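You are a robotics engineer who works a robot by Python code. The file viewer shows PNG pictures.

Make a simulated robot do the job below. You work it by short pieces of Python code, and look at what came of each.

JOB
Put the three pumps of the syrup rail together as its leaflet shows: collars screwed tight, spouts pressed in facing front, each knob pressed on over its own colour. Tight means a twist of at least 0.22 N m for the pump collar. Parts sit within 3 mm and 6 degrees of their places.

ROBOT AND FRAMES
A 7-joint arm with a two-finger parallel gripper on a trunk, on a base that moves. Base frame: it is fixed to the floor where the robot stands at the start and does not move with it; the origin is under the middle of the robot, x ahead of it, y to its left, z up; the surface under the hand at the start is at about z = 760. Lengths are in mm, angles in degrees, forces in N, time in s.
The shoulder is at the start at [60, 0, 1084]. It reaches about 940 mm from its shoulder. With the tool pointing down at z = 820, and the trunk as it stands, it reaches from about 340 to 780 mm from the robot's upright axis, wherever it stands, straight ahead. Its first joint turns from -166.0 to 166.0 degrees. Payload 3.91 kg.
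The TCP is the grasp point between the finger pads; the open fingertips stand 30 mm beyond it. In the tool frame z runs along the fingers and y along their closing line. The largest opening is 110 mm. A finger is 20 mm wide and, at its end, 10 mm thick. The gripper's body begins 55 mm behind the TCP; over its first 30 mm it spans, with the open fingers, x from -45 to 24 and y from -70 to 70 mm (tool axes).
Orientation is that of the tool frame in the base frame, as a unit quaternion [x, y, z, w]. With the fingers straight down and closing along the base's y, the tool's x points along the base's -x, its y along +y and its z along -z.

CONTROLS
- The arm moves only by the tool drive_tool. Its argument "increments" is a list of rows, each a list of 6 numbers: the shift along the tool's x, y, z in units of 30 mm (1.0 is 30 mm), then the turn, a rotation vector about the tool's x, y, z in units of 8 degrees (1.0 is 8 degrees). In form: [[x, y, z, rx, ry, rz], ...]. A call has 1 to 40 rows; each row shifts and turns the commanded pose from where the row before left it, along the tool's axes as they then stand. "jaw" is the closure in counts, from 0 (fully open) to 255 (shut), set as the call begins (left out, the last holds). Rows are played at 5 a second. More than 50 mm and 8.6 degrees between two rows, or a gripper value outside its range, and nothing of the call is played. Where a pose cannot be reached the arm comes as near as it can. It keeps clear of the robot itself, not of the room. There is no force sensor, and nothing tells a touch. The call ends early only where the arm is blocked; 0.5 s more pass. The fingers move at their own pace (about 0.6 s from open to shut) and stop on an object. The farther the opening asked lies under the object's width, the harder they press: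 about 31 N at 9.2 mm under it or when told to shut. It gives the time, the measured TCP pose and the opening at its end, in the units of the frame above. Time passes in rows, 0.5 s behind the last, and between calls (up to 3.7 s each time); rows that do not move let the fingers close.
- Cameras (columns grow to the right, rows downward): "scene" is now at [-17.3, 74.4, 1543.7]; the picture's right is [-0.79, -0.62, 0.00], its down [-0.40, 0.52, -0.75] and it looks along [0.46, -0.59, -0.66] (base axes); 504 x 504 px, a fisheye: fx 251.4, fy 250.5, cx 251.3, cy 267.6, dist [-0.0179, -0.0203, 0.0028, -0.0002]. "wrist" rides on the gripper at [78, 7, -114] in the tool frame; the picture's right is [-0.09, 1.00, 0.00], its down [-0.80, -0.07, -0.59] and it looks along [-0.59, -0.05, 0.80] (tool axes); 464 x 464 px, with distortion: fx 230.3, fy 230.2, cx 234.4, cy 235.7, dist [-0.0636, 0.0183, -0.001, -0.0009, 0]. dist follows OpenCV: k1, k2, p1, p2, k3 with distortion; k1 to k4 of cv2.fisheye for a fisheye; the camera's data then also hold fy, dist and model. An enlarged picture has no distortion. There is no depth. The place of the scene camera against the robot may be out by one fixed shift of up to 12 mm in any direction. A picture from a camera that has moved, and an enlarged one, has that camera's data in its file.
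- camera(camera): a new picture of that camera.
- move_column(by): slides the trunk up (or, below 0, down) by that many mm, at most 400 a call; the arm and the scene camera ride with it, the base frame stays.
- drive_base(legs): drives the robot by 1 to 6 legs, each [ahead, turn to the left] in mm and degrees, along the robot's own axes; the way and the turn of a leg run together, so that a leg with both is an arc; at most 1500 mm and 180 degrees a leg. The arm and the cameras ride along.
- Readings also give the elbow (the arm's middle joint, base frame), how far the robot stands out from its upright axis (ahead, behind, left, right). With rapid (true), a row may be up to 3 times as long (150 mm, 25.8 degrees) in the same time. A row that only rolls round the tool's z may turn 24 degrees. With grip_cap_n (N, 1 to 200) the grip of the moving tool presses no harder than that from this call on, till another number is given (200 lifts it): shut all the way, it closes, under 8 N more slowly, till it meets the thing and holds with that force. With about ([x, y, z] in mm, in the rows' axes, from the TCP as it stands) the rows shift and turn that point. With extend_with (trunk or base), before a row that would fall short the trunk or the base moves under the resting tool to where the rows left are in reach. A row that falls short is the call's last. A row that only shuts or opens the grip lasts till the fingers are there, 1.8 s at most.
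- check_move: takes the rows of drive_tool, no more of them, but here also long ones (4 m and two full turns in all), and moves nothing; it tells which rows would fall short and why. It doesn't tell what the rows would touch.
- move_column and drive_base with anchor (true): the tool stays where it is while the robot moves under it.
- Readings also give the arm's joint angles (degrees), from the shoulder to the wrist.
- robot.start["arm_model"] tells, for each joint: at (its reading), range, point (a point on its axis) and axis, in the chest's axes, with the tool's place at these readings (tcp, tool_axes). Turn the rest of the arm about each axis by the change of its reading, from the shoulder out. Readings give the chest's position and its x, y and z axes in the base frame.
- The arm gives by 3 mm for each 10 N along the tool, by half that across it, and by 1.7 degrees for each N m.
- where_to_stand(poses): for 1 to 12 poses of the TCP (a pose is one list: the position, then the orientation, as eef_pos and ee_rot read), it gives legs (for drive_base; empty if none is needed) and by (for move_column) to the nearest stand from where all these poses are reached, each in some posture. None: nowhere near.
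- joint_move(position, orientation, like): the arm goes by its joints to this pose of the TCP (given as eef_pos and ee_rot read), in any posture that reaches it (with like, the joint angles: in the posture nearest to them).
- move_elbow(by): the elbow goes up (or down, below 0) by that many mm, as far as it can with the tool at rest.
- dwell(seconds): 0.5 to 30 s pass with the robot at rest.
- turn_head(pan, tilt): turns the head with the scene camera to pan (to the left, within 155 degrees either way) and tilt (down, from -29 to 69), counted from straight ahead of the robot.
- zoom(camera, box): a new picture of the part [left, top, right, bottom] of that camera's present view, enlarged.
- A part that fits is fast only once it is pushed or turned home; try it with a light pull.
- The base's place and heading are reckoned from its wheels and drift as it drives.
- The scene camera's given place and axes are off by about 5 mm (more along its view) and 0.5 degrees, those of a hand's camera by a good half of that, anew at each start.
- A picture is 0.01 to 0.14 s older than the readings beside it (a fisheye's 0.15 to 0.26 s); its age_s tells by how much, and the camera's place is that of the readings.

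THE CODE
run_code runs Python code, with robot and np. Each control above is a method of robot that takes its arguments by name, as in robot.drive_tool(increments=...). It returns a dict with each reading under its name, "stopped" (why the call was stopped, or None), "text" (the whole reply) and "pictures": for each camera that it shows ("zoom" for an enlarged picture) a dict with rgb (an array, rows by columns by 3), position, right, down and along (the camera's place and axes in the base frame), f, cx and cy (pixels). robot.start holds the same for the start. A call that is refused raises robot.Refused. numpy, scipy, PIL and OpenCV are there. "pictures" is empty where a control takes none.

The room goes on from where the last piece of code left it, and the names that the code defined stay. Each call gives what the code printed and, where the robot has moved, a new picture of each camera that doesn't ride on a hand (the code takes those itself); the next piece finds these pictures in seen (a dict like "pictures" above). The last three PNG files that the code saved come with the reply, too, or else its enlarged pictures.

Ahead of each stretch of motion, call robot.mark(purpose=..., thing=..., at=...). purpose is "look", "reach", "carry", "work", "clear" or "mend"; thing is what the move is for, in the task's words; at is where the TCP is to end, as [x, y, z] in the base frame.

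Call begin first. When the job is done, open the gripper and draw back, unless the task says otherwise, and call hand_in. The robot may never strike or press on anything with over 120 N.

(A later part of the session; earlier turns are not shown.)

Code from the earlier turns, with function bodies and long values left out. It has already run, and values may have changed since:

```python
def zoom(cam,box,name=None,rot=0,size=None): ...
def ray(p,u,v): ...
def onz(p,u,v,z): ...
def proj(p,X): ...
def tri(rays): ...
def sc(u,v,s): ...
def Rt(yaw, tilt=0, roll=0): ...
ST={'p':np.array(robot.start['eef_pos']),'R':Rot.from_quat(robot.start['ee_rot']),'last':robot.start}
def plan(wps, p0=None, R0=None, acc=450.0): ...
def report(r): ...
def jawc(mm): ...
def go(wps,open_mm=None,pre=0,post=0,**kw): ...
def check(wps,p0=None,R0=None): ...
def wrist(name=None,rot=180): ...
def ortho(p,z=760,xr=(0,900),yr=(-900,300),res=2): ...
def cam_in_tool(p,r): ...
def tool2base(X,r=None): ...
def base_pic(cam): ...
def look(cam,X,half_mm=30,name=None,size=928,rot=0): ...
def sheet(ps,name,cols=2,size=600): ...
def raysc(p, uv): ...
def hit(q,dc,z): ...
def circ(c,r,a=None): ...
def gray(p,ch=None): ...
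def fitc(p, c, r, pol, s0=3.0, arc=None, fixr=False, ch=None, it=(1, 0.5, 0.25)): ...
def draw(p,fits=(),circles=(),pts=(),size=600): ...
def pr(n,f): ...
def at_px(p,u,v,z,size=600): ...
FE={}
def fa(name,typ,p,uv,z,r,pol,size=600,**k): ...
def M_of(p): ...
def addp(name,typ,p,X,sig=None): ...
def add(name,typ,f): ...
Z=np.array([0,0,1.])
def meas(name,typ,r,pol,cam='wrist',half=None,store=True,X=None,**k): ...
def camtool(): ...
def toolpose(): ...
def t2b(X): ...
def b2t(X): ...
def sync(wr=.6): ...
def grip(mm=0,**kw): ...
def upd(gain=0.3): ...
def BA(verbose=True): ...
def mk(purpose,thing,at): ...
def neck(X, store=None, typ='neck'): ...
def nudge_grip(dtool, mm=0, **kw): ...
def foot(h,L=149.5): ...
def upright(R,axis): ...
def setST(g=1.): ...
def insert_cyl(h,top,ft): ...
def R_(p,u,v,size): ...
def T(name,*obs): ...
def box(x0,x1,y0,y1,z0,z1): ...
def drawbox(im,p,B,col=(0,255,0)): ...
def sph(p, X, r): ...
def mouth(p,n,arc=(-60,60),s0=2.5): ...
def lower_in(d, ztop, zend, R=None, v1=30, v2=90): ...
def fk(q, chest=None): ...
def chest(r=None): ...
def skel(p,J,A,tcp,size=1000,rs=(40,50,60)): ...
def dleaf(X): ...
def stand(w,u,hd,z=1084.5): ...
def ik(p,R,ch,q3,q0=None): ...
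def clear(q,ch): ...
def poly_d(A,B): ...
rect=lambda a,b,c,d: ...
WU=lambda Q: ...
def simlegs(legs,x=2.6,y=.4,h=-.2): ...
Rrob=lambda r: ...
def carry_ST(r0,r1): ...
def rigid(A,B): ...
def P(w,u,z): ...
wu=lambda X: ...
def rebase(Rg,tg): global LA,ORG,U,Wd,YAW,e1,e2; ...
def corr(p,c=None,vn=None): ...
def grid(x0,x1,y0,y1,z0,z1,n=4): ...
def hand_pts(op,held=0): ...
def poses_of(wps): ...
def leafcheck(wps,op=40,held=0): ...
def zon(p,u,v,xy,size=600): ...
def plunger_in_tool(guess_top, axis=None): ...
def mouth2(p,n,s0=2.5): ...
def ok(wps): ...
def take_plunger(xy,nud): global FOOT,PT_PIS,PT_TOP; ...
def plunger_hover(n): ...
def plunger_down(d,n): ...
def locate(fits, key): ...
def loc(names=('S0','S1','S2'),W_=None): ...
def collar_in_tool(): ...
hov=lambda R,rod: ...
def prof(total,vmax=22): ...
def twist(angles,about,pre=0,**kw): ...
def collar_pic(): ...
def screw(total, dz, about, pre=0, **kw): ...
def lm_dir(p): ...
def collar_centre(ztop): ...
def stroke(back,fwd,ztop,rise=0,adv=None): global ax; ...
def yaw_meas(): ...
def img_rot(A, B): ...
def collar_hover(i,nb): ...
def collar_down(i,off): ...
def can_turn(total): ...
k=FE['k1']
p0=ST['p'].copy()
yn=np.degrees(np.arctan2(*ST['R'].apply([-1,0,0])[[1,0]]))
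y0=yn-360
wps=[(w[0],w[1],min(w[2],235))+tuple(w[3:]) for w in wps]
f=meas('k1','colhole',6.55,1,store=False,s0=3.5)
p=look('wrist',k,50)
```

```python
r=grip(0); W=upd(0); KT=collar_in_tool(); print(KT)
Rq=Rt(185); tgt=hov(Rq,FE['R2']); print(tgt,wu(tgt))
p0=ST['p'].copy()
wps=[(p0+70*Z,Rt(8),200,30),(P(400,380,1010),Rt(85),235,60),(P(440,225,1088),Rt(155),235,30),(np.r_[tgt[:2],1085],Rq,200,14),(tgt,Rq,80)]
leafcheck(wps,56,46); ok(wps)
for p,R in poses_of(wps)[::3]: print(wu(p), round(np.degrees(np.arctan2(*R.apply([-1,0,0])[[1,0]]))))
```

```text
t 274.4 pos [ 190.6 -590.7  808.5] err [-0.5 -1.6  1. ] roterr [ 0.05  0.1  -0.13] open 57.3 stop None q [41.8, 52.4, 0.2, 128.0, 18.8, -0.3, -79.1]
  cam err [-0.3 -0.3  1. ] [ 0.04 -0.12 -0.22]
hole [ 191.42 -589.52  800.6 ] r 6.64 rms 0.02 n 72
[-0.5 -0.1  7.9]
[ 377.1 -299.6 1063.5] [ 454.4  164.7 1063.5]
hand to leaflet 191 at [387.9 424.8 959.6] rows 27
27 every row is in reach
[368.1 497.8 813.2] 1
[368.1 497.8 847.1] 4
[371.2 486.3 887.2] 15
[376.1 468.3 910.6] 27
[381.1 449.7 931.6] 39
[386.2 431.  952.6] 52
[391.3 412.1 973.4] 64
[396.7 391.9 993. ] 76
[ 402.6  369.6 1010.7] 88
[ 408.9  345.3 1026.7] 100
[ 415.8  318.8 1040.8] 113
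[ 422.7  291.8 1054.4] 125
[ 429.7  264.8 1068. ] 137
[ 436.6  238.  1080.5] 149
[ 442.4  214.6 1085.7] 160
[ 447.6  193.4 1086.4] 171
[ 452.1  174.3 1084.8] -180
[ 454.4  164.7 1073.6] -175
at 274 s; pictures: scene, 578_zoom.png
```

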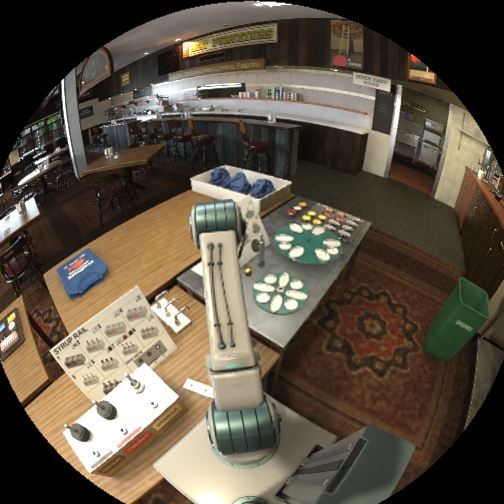

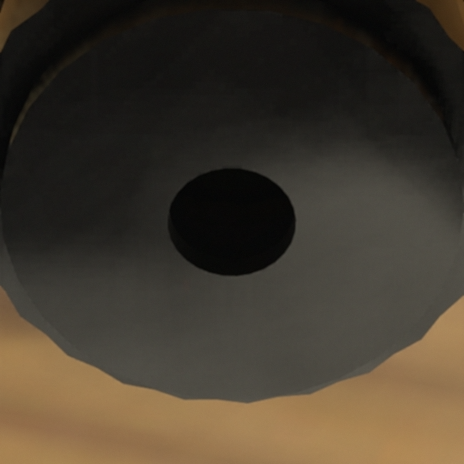

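```python
KT=np.array([-0.4,0,7.1]); tgt=hov(Rq,FE['R2'])
for nm in ['R0','R1','R2']:
    for z in [1088,1063,965]:
        q,e=ik(np.r_[FE[nm][:2],z],Rt(0),chest(),0); print(nm,z,np.round(q),round(e,1))
print(robot.check_move(increments=plan(wps)[0]))
```

```text
R0 1088 [-47.  27.   0. 102.  -0.  51.  28.] 0.0
R0 1063 [-47.  29.   0. 103.  -0.  48.  28.] 0.0
R0 965 [-47.  39.   0. 105.  -0.  36.  28.] 0.0
R1 1088 [-33.  17.   0. 119.  -0.  45.  15.] 0.0
R1 1063 [-33.  19.   0. 120.  -0.  41.  15.] 0.0
R1 965 [-33.  31.   0. 122.  -0.  26.  15.] 0.0
R2 1088 [-15.  10.   0. 128.  -0.  42.  -3.] 0.0
R2 1063 [-15.  13.   0. 130.  -0.  37.  -3.] 0.0
R2 965 [-15.  27.   0. 133.  -0.  21.  -3.] 0.0
{'stopped': None, 'text': 'every row is in reach', 'every row is in reach': '', 'pictures': {}}
at 274 s; pictures: scene
```

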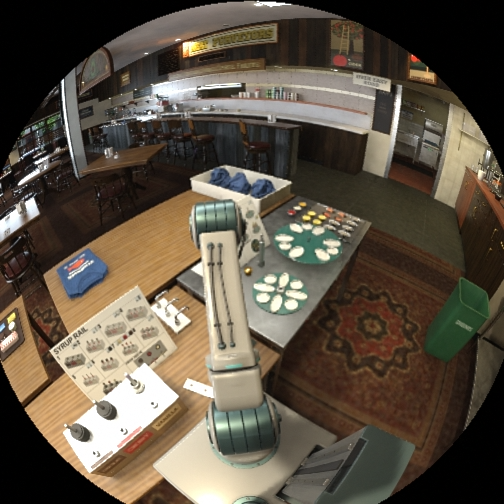

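```python
wps=[(p0+70*Z,Rt(8),200,30),(P(428,385,1005),Rt(85),235,60),(P(452,225,1084),Rt(155),235,30),(np.r_[tgt[:2],1082],Rq,200,14),(tgt,Rq,80)]
leafcheck(wps,56,46); ok(wps)
mk('carry','collar for the vanilla pump',tgt)
r=go(wps); W=upd(0.3)
print(r["joints allow a turn about the tool's z of"])
o1,o2=collar_hover(2,[1])
```

```text
hand to leaflet 173 at [411.2 416.2 969.3] rows 27
27 every row is in reach
t 280.3 pos [ 376.1 -298.6 1062.2] err [-0.9  0.9 -0.5] roterr [-0.11 -0.12 -0.19] open 57.3 stop None q [23.6, 17.2, 43.9, 129.9, -19.1, 38.9, -169.6]
  cam err [0.9 1.  0.7] [ 0.04 -0.13 -0.25]
[360.0, -50.0]
ring base [ 375.59 -298.44  908.16] r 23.00 rms 0.04 n 28
neck [ 377.37 -299.41  945.1 ] r 12.25 rms 0.09 n 14
ring off [0.  0.8] neck off [1.2 0.8]
collar hole - rod [ 1.  1. 47.] rod-H [ 1.  -0.3 86.8]
at 280 s; pictures: scene, z1.png
```

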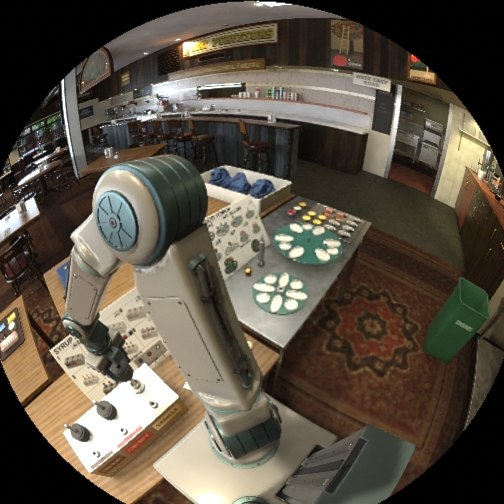

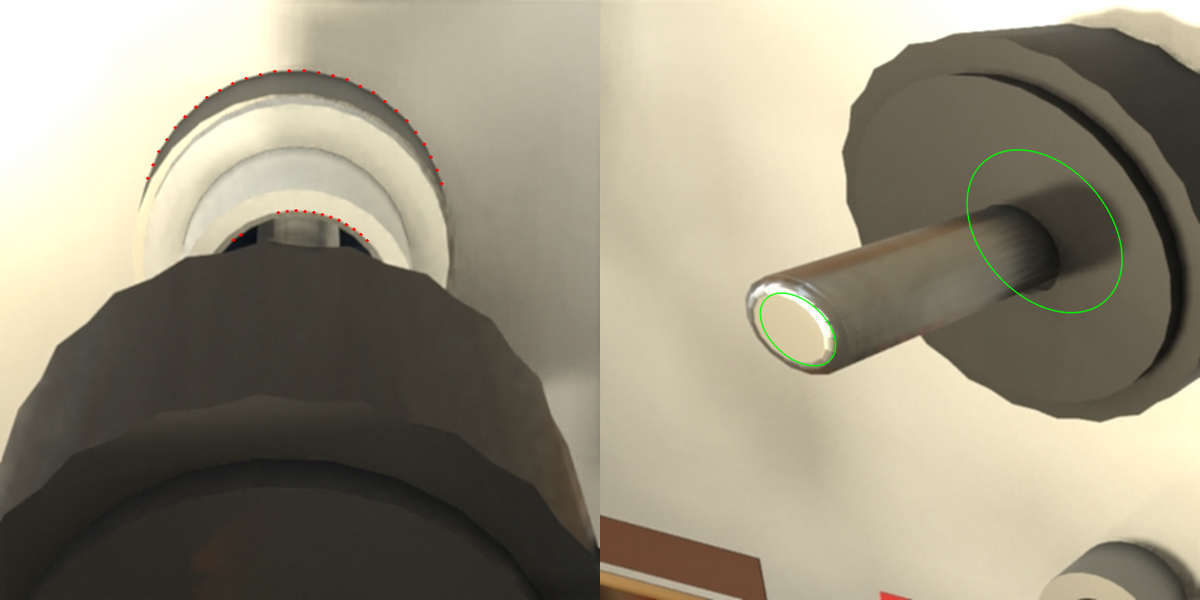

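```python
mk('carry','collar for the vanilla pump',np.r_[FE['H2'][:2],968])
r=collar_down(2,np.array([.5,.8]))
c0=collar_pic(); print(toolpose()[0], r['eef_pos'])
sheet([c0,W],'z1.png',2,600)
print(can_turn(390))
```

```text
[-0.5 -0.2  0. ] [-1.6  0.   0. ]
t 282.8 pos [ 374.3 -298.8  968.5] err [-1.1  0.4  2.5] roterr [-0.1  -0.08 -0.12] open 57.3 stop None q [14.4, 30.5, 34.3, 132.8, -39.9, 26.7, -150.8]
  cam err [-0.1  0.2  3.1] [-0.11 -0.13 -0.19]
rest z expected 968.5
[ 375.3 -299.   969.1] [374.3, -298.8, 968.5]
390 every row is in reach
True
at 283 s; pictures: scene, z1.png
```

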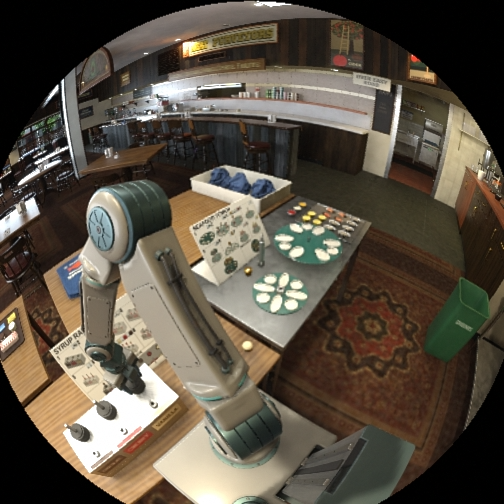

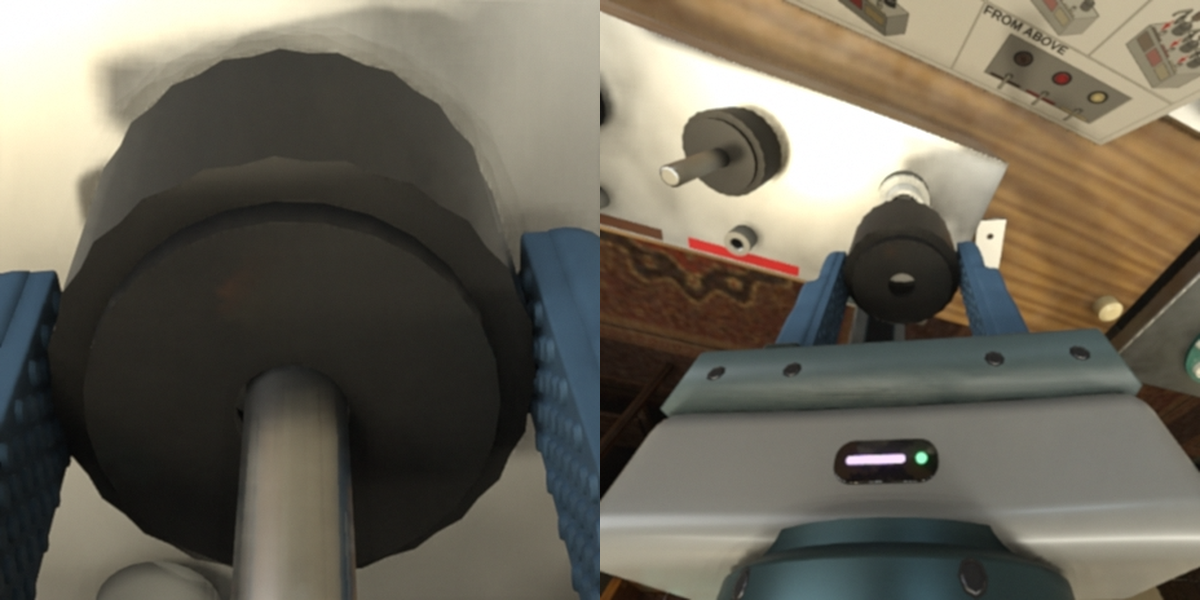

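```python
ax=np.array([KT[0],KT[1],0.])
mk('work','collar on the vanilla pump',ST['p']-[0,0,1])
r=screw(390,1.0,ax); TURN=390; W=upd(0); c1=collar_pic()
sheet([c0,c1],'z1.png',2,600); print(toolpose()[0]); print(can_turn(-385))
```

```text
t 287.1 pos [ 374.3 -299.   965.4] err [-1.1  0.4  0.4] roterr [ 0.15  0.12 -0.12] open 57.2 stop None q [-64.4, 43.6, -58.7, 132.9, 64.1, 41.1, 143.4]
  turn left [30.0, -360.0]
  cam err [1.  0.  0.6] [ 0.04  0.02 -0.05]
[ 376.4 -299.4  965.6]
-385 every row is in reach
True
at 287 s; pictures: scene, z1.png
```

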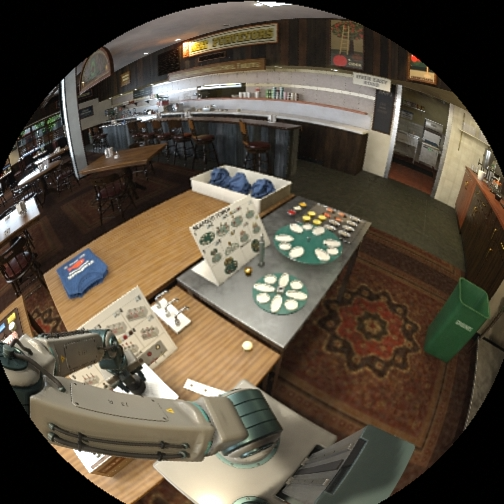

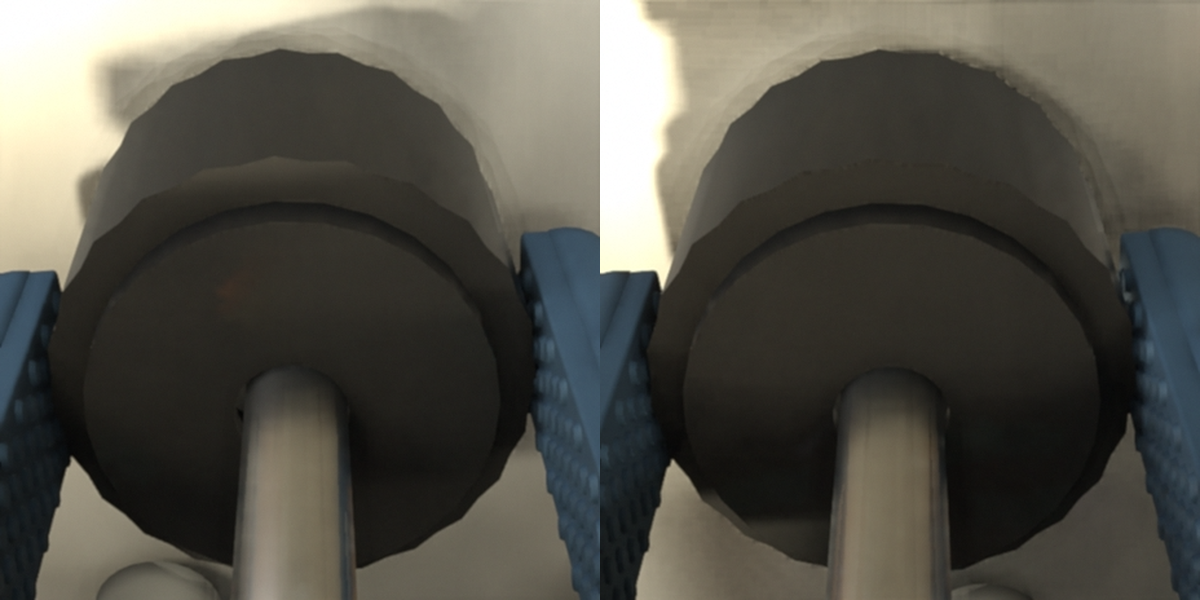

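```python
r=stroke(385,385,958.1,rise=4,adv=3.2); TURN+=385; print(toolpose()[0],ST['p'])
```

```text
t 292.1 pos [ 375.5 -298.5  967.8] err [ 0.1  0.7 -1.2] roterr [0.12 0.15 0.18] open 69.9 stop None q [13.3, 30.3, 32.9, 132.7, -37.9, 26.4, -148.1]
  turn left [360.0, -50.0]
  cam err [ 0.3  0.3 -0.4] [0.1  0.23 0.17]
rim [ 375.04 -298.6   958.1 ] r 24.00 rms 0.09 n 24
collar in tool [-0.6 -0.3 10.5]
t 293.2 pos [ 374.6 -299.7  969.9] err [-0.9 -0.7  1.1] roterr [0.09 0.09 0.24] open 54.4 stop None q [13.4, 30.3, 33.1, 132.6, -37.8, 26.6, -148.3]
  cam err [ 0.5  0.2 -0. ] [0.02 0.21 0.2 ]
t 297.4 pos [ 375.7 -298.5  965.6] err [0.3 0.8 0. ] roterr [-0.16 -0.11  0.05] open 53.8 stop None q [-65.1, 43.8, -59.5, 132.9, 64.3, 41.3, 143.2]
  turn left [30.0, -360.0]
  cam err [ 0.4 -0.1 -0.1] [-0.19 -0.2   0.06]
[ 375.8 -299.4  965.5] [ 375.4 -299.3  965.6]
at 297 s; pictures: scene, z1.png
```

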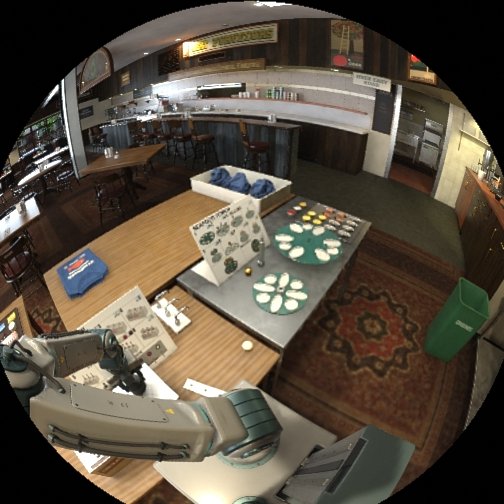

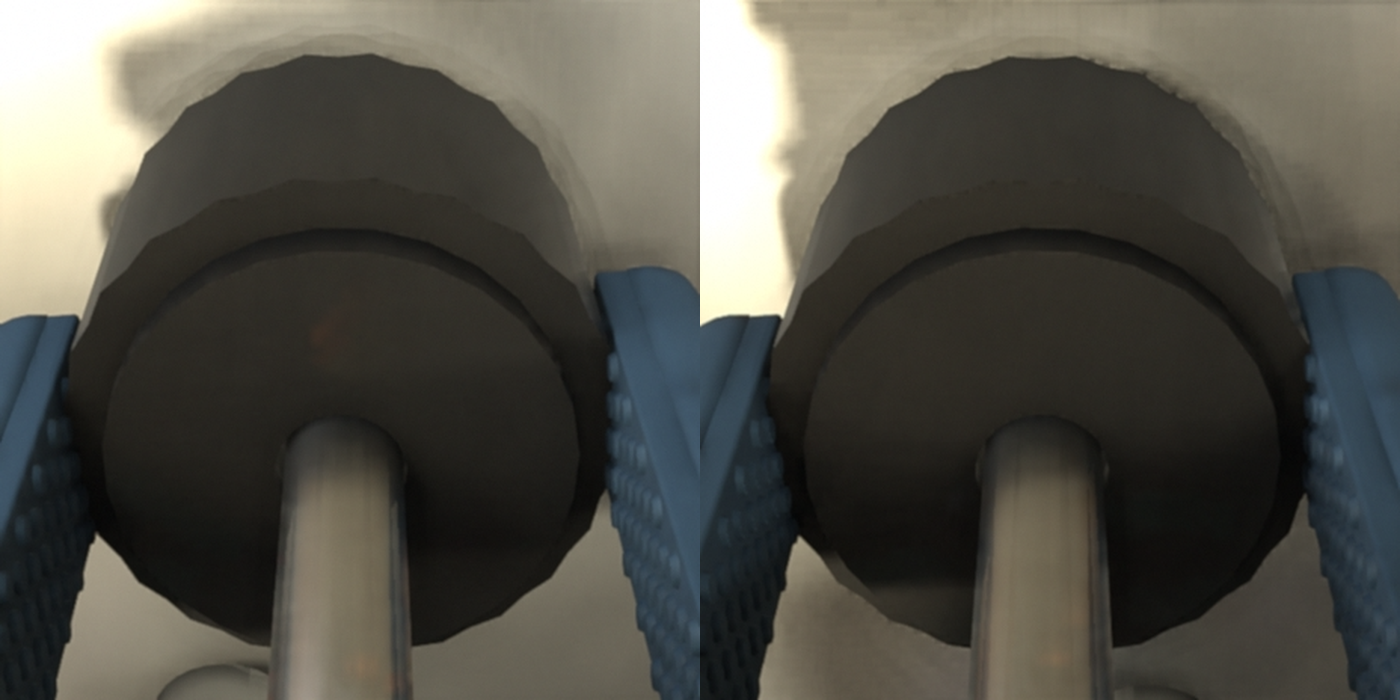

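```python
r=stroke(355,362,955,rise=3,adv=2.5); TURN+=362; print(toolpose()[0],ST['p'],yaw_meas())
```

```text
t 302.1 pos [ 376.  -298.7  967.9] err [ 0.6  0.6 -0.7] roterr [-0.22  0.15  0.11] open 69.6 stop None q [5.6, 28.2, 24.0, 132.8, -28.8, 23.9, -126.4]
  turn left [360.0, -80.0]
  cam err [-0.3  0.4  0.6] [-0.23  0.08  0.16]
rim [ 374.92 -297.76  955.  ] r 24.00 rms 0.07 n 23
collar in tool [-0.8 -1.  14.1]
t 303.2 pos [ 375.5 -298.4  968.6] err [0.  0.8 0.1] roterr [-0.15  0.12  0.07] open 55.6 stop None q [5.6, 28.1, 24.1, 132.7, -28.8, 24.1, -126.4]
  cam err [ 0.2 -0.1  2.2] [-0.13  0.07  0.15]
t 307.4 pos [ 375.5 -298.9  966.1] err [0.1 0.3 0.1] roterr [-0.07 -0.02  0.65] open 57.5 stop None q [-65.7, 44.6, -60.4, 132.8, 64.8, 42.4, 149.2]
  turn left [30.0, -360.0]
  cam err [ 0.5 -0.3  1.4] [ 0.14 -0.04  0.59]
[ 375.9 -299.5  967.5] [ 375.4 -299.2  966. ] 0.5857696336339705
at 307 s; pictures: scene, z1.png
```

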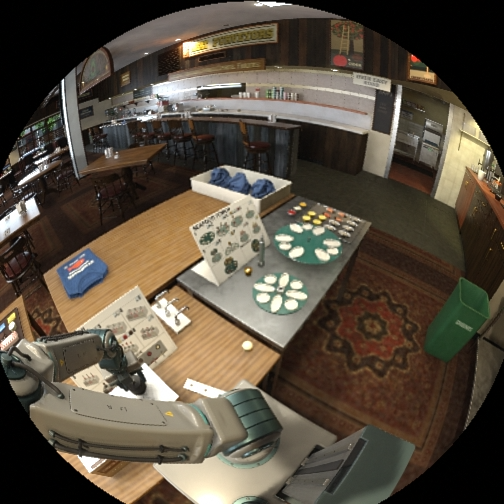

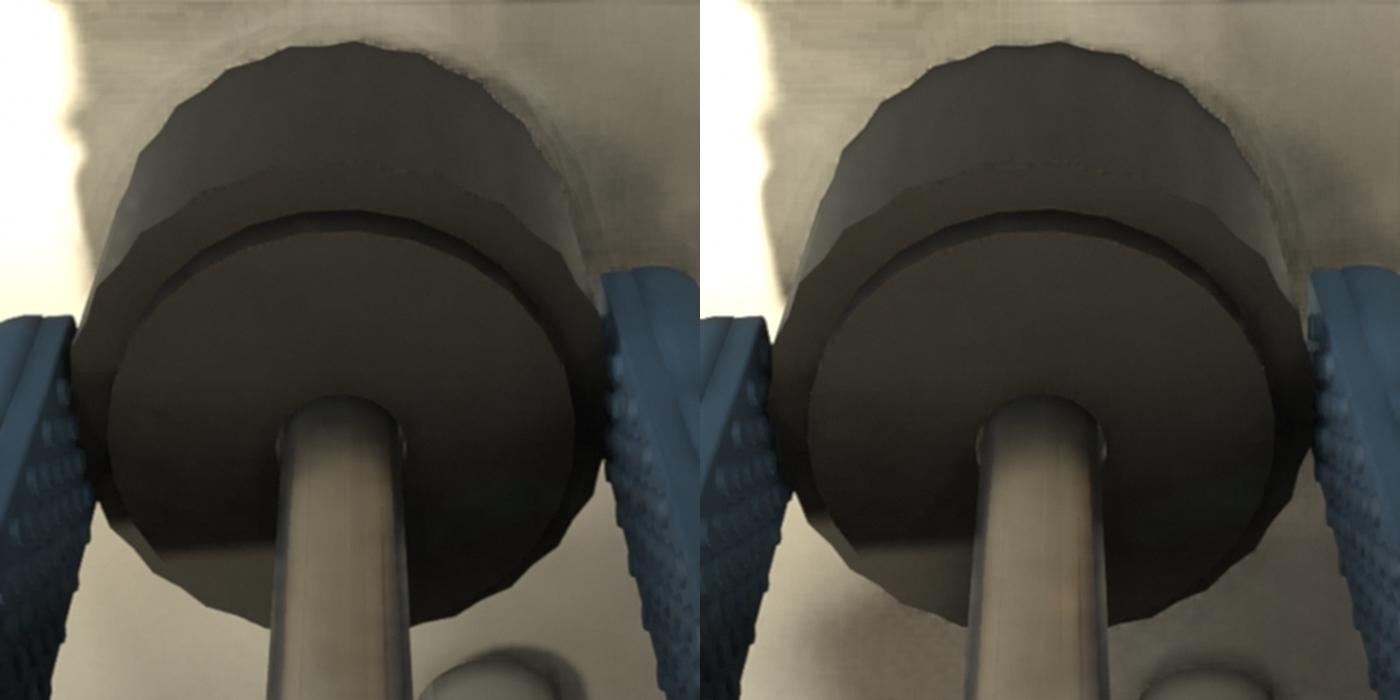

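```python
c0=collar_pic(); y0=yaw_meas(); r=twist([3.5,3.5],ax); y1=yaw_meas(); c1=collar_pic()
print(y0,y1)
sheet([c0,c1],'z1.png',2,700)
```

```text
t 308.2 pos [ 375.8 -299.1  966.1] err [0.4 0.2 0.1] roterr [0.08 0.05 0.69] open 57.6 stop None q [-66.7, 46.1, -62.0, 132.7, 66.2, 44.0, 155.1]
0.5857696336339705 0.7401345814084699
at 308 s; pictures: scene, z1.png
```

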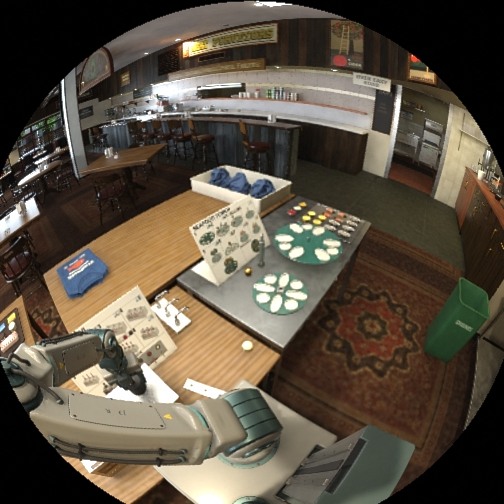

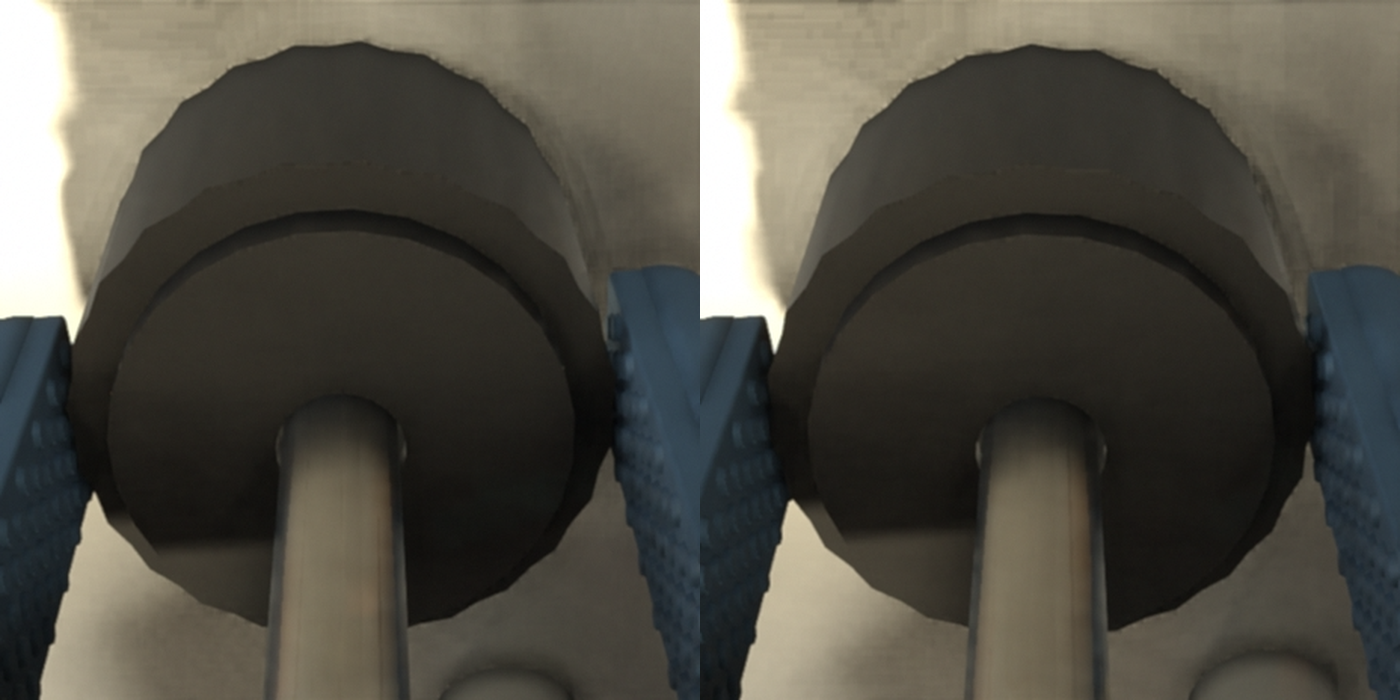

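```python
mk('clear','collar on the vanilla pump',ST['p'])
r=grip(70); y2=yaw_meas(); print(y1,y2,'torque',(y1-y2)/1.7); W=upd(0.3)
p,f,kt=collar_centre(953.5); print(kt)
W_hi=base_pic('wrist')
sheet([W,draw(p,[f])],'z1.png',2,700)
```

```text
t 308.8 pos [ 375.9 -298.8  966.1] err [0.5 0.5 0.1] roterr [-0.07 -0.02  0.18] open 70.1 stop None q [-66.8, 46.2, -62.1, 132.7, 66.2, 44.1, 155.6]
0.7401345814084699 0.30789137381084203 torque 0.2542607103515458
  cam err [ 0.6 -0.4  1.4] [0.04 0.06 0.31]
rim [ 375.31 -299.35  953.5 ] r 24.00 rms 0.06 n 26
[-0.7  0.2 13.9]
at 309 s; pictures: scene, z1.png
```

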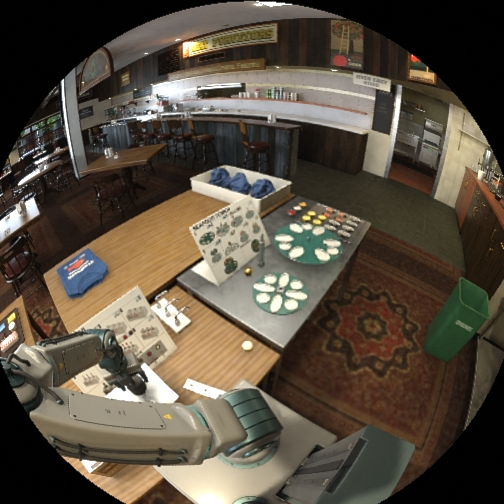

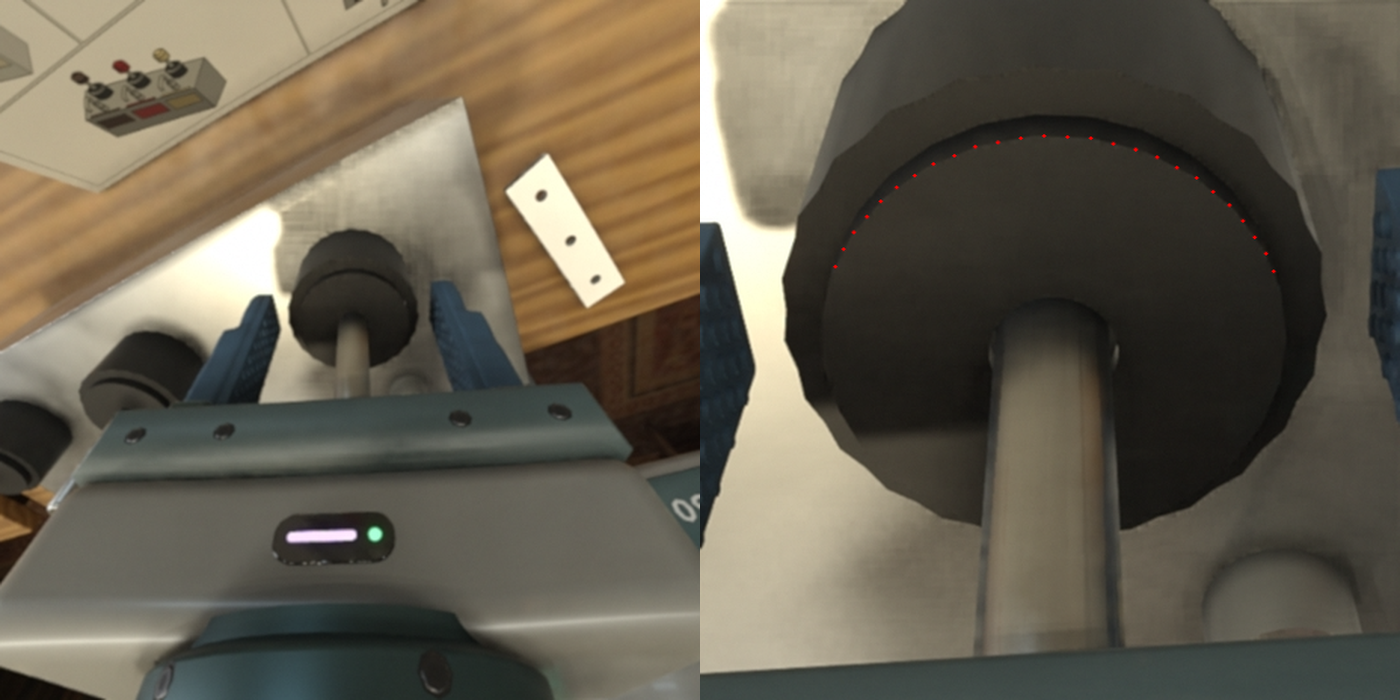

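```python
ky=P(346,569,787)
p=look('scene',ky-10*Z,45)
pl=look('scene',P(620,200,880),260)
sheet([draw(p,circles=[(ky,12),(ky-7*Z,19.5),(ky-25.7*Z,19.5)]),pl],'z1.png',2,800)
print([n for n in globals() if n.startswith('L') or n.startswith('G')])
```

```text
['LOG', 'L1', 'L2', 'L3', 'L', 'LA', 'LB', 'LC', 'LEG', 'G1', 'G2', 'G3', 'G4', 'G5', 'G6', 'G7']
at 309 s; pictures: z1.png
```

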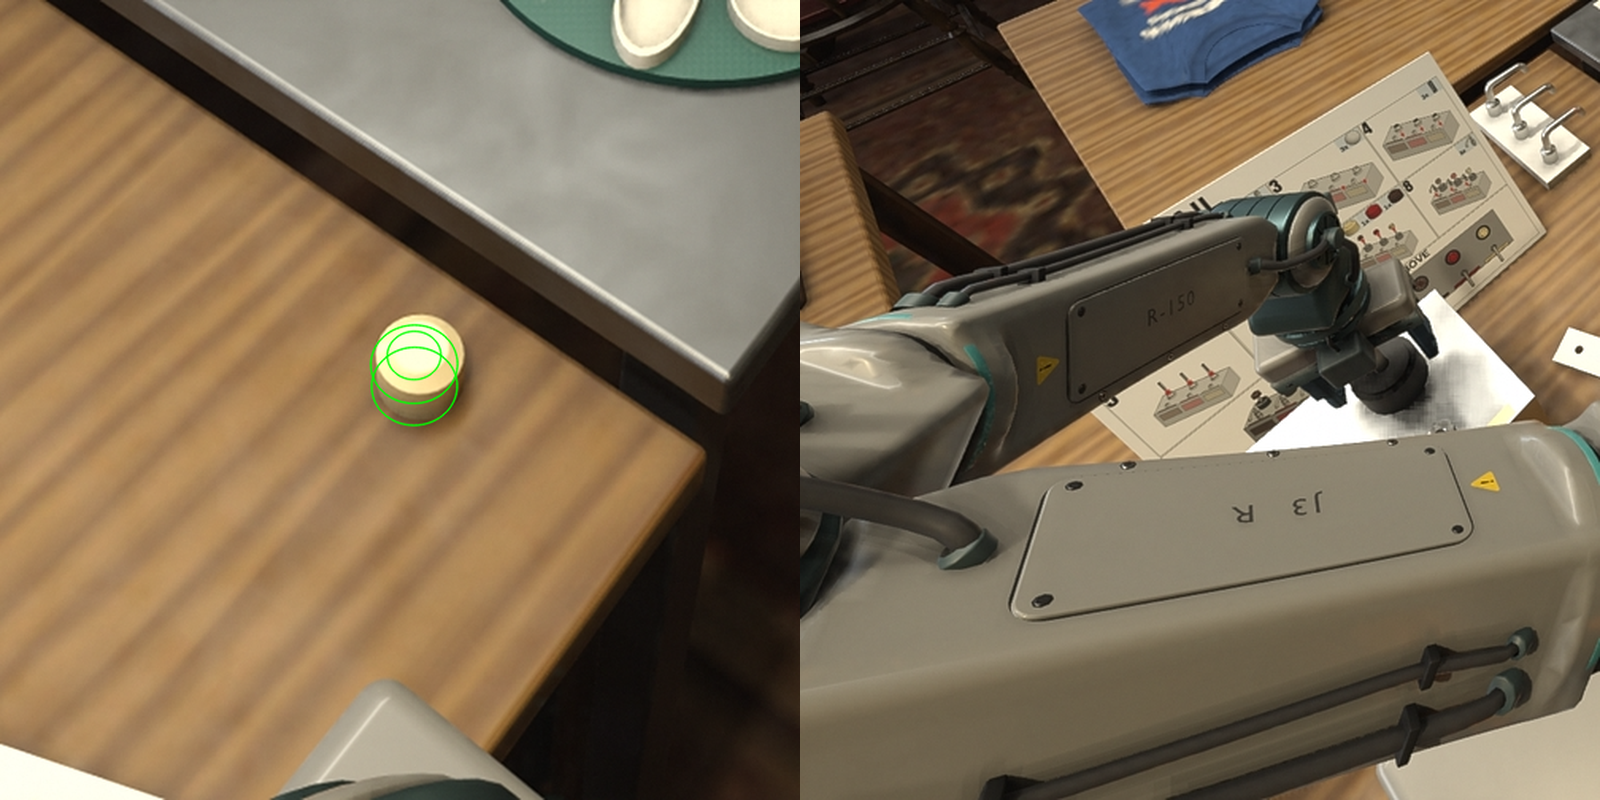

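```python
ky=P(347,570.5,787); FE['KY']=ky
p0=ST['p'].copy(); y0=np.degrees(np.arctan2(*ST['R'].apply([-1,0,0])[[1,0]]))-360; print(y0)
g=np.r_[ky[:2],796.]
wps=[(np.r_[p0[:2],1066],Rt(y0+14),200,22),(P(430,290,1040),Rt(y0+55),235,60),(np.r_[g[:2]+[18,22],900],Rt(-88),235,50),(g+42*Z,Rt(-80),200,10),(g,Rt(-80),110)]
leafcheck(wps,70); ok(wps)
for p,R in poses_of(wps)[::3]: print(wu(p), round(np.degrees(np.arctan2(*R.apply([-1,0,0])[[1,0]]))))
```

```text
-218.89945214153968
hand to leaflet 160 at [452.8 164.8 972. ] rows 22
22 every row is in reach
[452.8 164.8 972. ] 142
[ 452.8  164.8 1006.5] 147
[ 451.5  171.8 1053.9] 156
[ 445.8  203.5 1058. ] 168
[ 438.8  241.2 1049.8] -180
[ 431.   279.5 1039.1] -168
[ 421.3  319.1 1022.7] -155
[ 410.   360.  1001.4] -143
[398.1 401.2 978.7] -131
[386.3 442.4 956. ] -118
[374.5 483.5 933.3] -106
[362.7 524.7 909.9] -94
[352.  557.2 867.4] -84
[347.  570.5 827.9] -80
[347.  570.5 801.3] -80
at 309 s; pictures: scene
```

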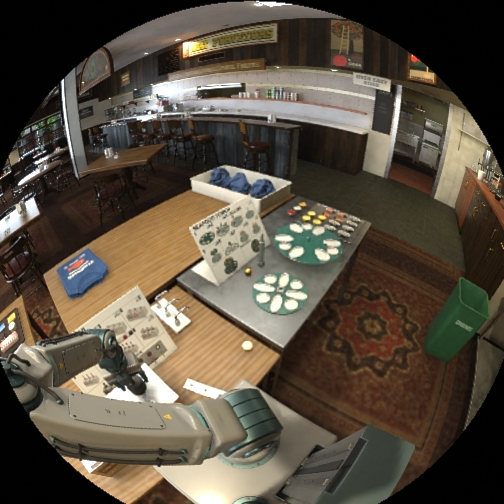

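```python
mk('reach','cream (vanilla) knob',g)
r=go(wps,open_mm=62); W=upd(0.3)
p=look('wrist',ky-12*Z,36); KP=p
sheet([draw(p,circles=[(ky,12),(ky-7*Z,19.5),(ky-25.7*Z,19.5)]),p],'z1.png',2,800)
```

```text
t 313.6 pos [ 147.  -650.7  793.3] err [-1.3  0.9 -2.7] roterr [ 0.16  0.01 -0.02] open 62.1 stop None q [47.5, 55.7, -4.3, 120.4, 41.6, 5.4, -30.2]
  cam err [ 0.3  0.5 -0.9] [ 0.17 -0.09  0.03]
at 314 s; pictures: scene, z1.png
```

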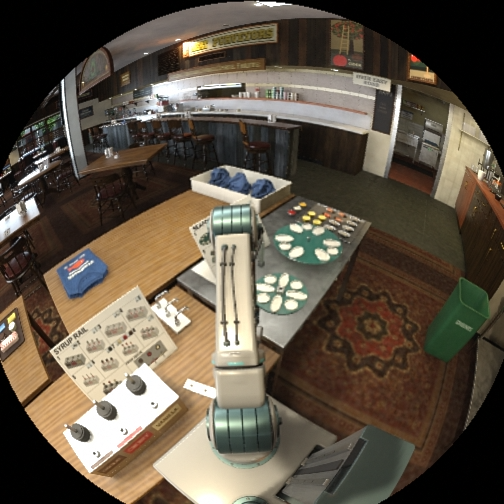

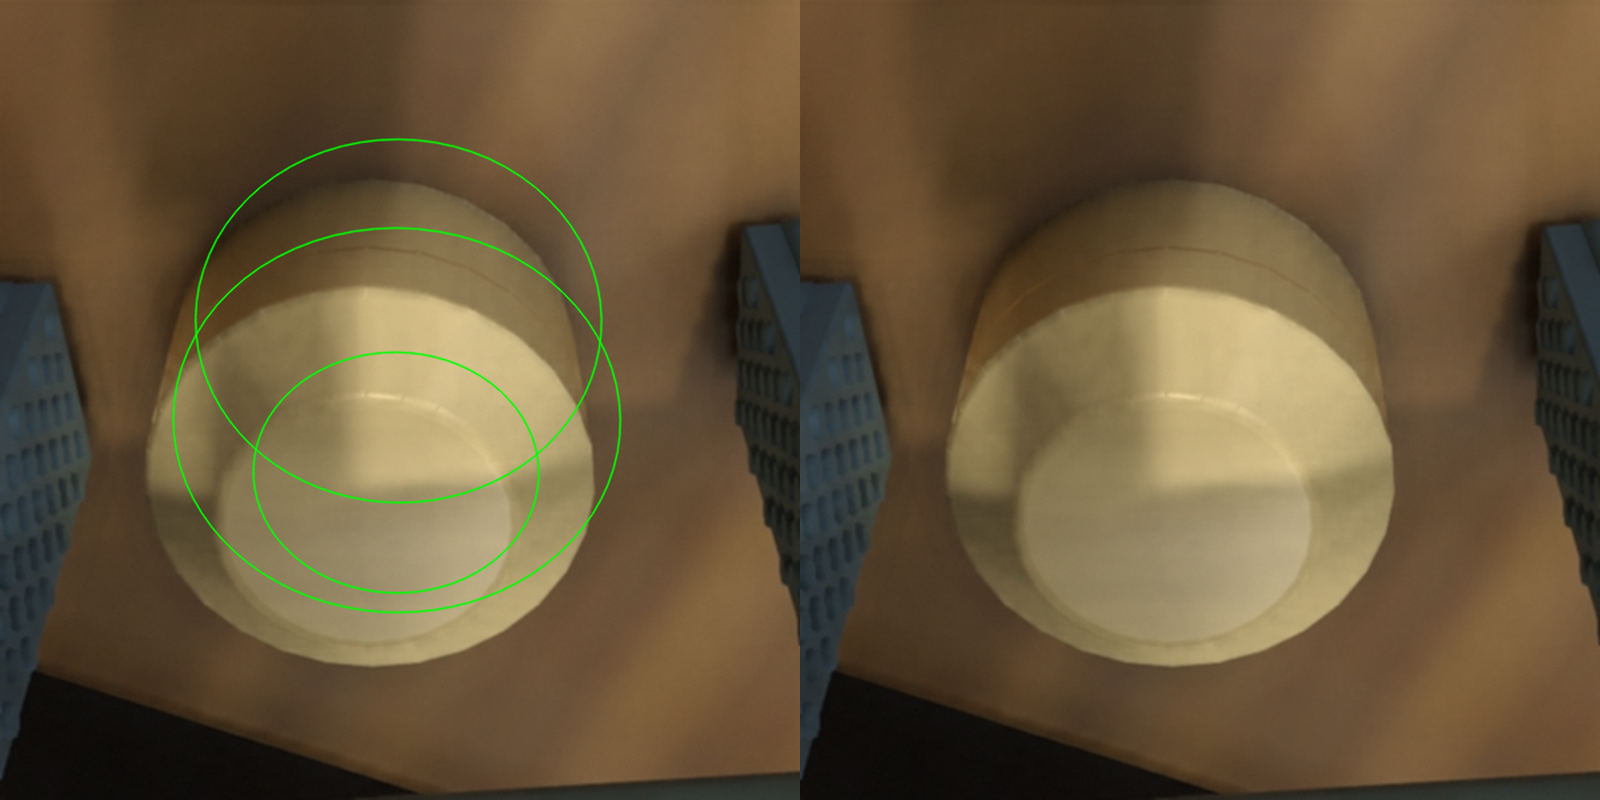

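```python
c0=at_px(KP,370,470,783,800); print(c0)
fs=fitc(KP,c0,19,-1,2.5); pr('shoulder',fs)
cam=corr(KP)['position']
e=at_px(KP,372,179,761.3,800); print('foot near point',e)
for z in [780,781,782,783,784,785,786]:
    s=(z-cam[2])/(fs['c'][2]-cam[2]); c=cam+(fs['c']-cam)*s; r_=fs['r']*s
    print(z,np.round(c,1),round(r_,2),round(np.linalg.norm((e-c)[:2]),2))
sheet([draw(KP,[fs])],'z1.png',1,800)
```

```text
[ 146.2 -653.5  783. ]
shoulder [ 146.4  -655.74  783.  ] r 19.55 rms 0.08 n 69
foot near point [ 144.7 -636.2  761.3]
780 [ 146.5 -657.7  780. ] 20.02 21.62
781 [ 146.5 -657.1  781. ] 19.86 20.96
782 [ 146.4 -656.4  782. ] 19.7 20.31
783 [ 146.4 -655.7  783. ] 19.55 19.65
784 [ 146.4 -655.1  784. ] 19.39 19.0
785 [ 146.3 -654.4  785. ] 19.23 18.34
786 [ 146.3 -653.8  786. ] 19.08 17.69
at 314 s; pictures: z1.png
```

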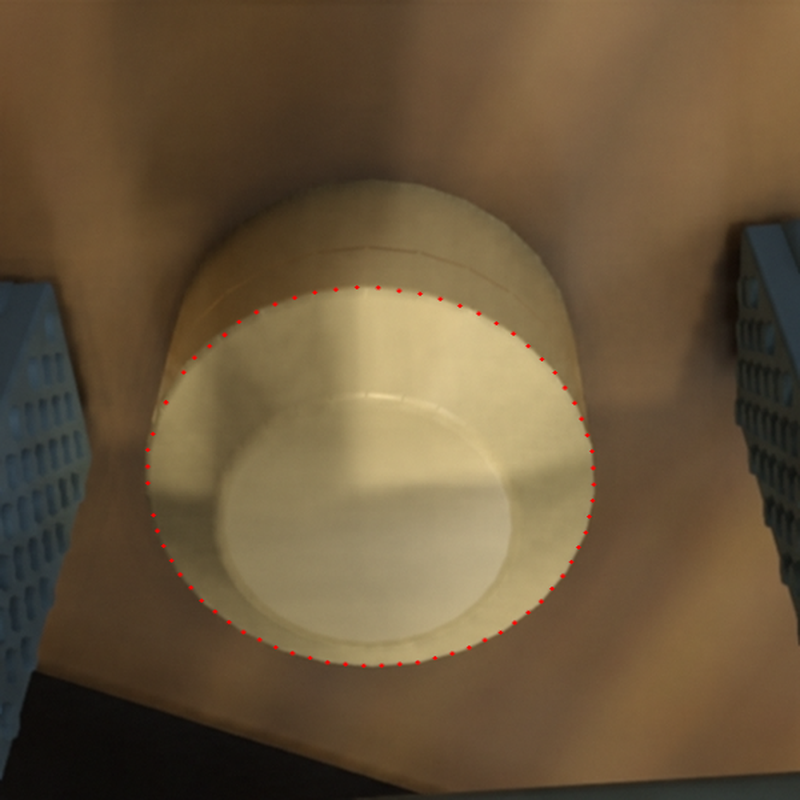

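```python
fs=fitc(KP,[146.4,-655.6,783.2],19.5,-1,1.5); kc=fs['c']
for nm,(u,v),r_ in [('seam',(372,247),19.5)]:
    for z in np.arange(772,780,1.): print(nm,z,round(np.linalg.norm((at_px(KP,u,v,z,800)-kc)[:2]),2),end='; ')
print()
for z in np.arange(786,793,1.):
    a=at_px(KP,366,396,z,800); b=at_px(KP,366,643,z,800); print(z,np.round((a+b)/2-kc,1)[:2],round(np.linalg.norm(a-b)/2,1))
kt=b2t(kc); print(kt)
mk('reach','cream (vanilla) knob',ST['p']+ST['R'].apply([kt[0],kt[1],0]))
r=nudge_grip([kt[0],kt[1],0],0,grip_cap_n=200); W=upd(0)
def knob_in_tool(zs=783.2,guess=None):
    g_=np.array([0,0,12.]) if guess is None else np.array(guess); X=t2b(g_); X[2]=zs
    p=look('wrist',X,32); f=fitc(p,X,19.5,-1,3,arc=(-60,60,130,230)); pr('shoulder',f); return p,f,b2t(f['c'])
p,f,KT=knob_in_tool(); print(KT)
sheet([draw(p,[f])],'z1.png',1,700)
```

```text
seam 772.0 17.86; seam 773.0 18.33; seam 774.0 18.8; seam 775.0 19.27; seam 776.0 19.74; seam 777.0 20.21; seam 778.0 20.68; seam 779.0 21.15; 
786.0 [-0.1 -1.8] 12.9
787.0 [-0.2 -1.1] 12.8
788.0 [-0.2 -0.4] 12.7
789.0 [-0.2  0.3] 12.6
790.0 [-0.3  1. ] 12.5
791.0 [-0.3  1.7] 12.4
792.0 [-0.3  2.4] 12.3
[-4.1 -3.1 11.9]
t 314.6 pos [ 143.9 -654.7  795.3] err [-2.   1.2 -0.2] roterr [ 0.2  -0.05 -0.02] open 38.7 stop None q [47.7, 55.8, -4.8, 119.8, 41.2, 6.2, -30.3]
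  cam err [-1.5  2.  -0.7] [ 0.09 -0.02 -0.02]
shoulder [ 144.82 -655.42  783.2 ] r 19.46 rms 0.04 n 39
[-1.6  0.1 11.5]
at 315 s; pictures: scene, z1.png
```

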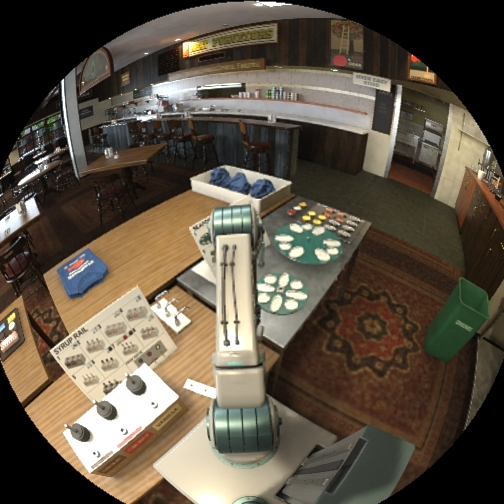

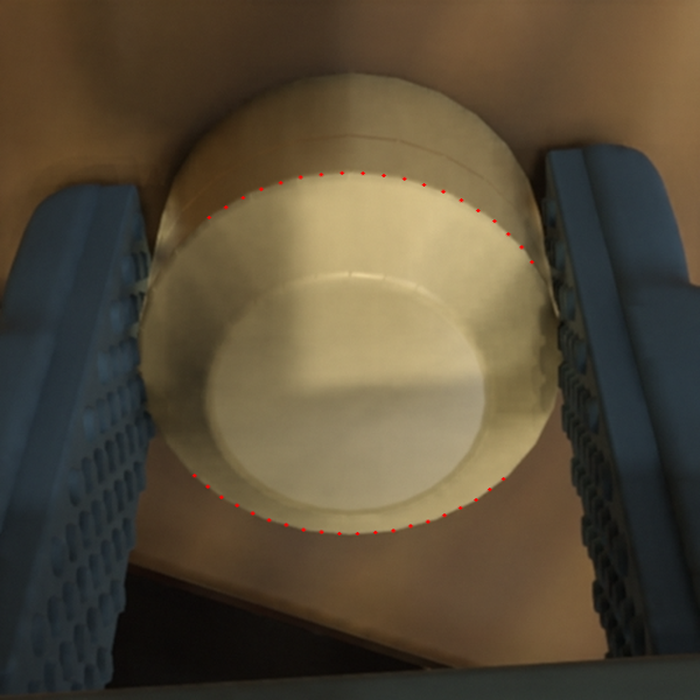

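```python
KB_=KT+[0,0,21.9]   # knob's foot centre in the tool frame
Rq=Rt(-18); rod=np.r_[FE['H2'][:2],1009.3]; tgt=rod+8*Z-Rq.apply(KB_); print(tgt)
p0=ST['p'].copy()
wps=[(p0+60*Z,Rt(-76),200,30),(P(425,400,985),Rt(-48),235,70),(P(452,225,1070),Rt(-24),235,30),(np.r_[tgt[:2],1068],Rq,200,14),(tgt,Rq,80)]
leafcheck(wps,40,34); ok(wps)
mk('carry','cream (vanilla) knob',tgt)
r=go(wps); W=upd(0.3)
pa=look('wrist',np.r_[rod[:2],965],40)
fr=fitc(pa,np.r_[rod[:2],953.5],24,-1,3,arc=(-65,65),fixr=True); pr('rim',fr); print('off',fr['c'][:2]-rod[:2],'knob foot',t2b(KB_)-rod)
sheet([W,draw(pa,[fr])],'z1.png',2,800)
```

```text
[ 374.  -298.8 1050.7]
hand to leaflet 184 at [408.9 433.2 959.5] rows 15
15 every row is in reach
t 318.0 pos [ 373.  -298.4 1048.5] err [-1.   0.4 -2.2] roterr [-0.04 -0.23  0.05] open 38.7 stop None q [-31.6, 14.7, -17.7, 131.2, 7.7, 34.6, 7.3]
  cam err [-0.4  1.1 -1.4] [-0.04 -0.31 -0.13]
rim [ 375.77 -298.8   953.5 ] r 24.00 rms 0.09 n 24
off [0.2 0.4] knob foot [-0.2  1.1  6.6]
at 318 s; pictures: scene, z1.png
```

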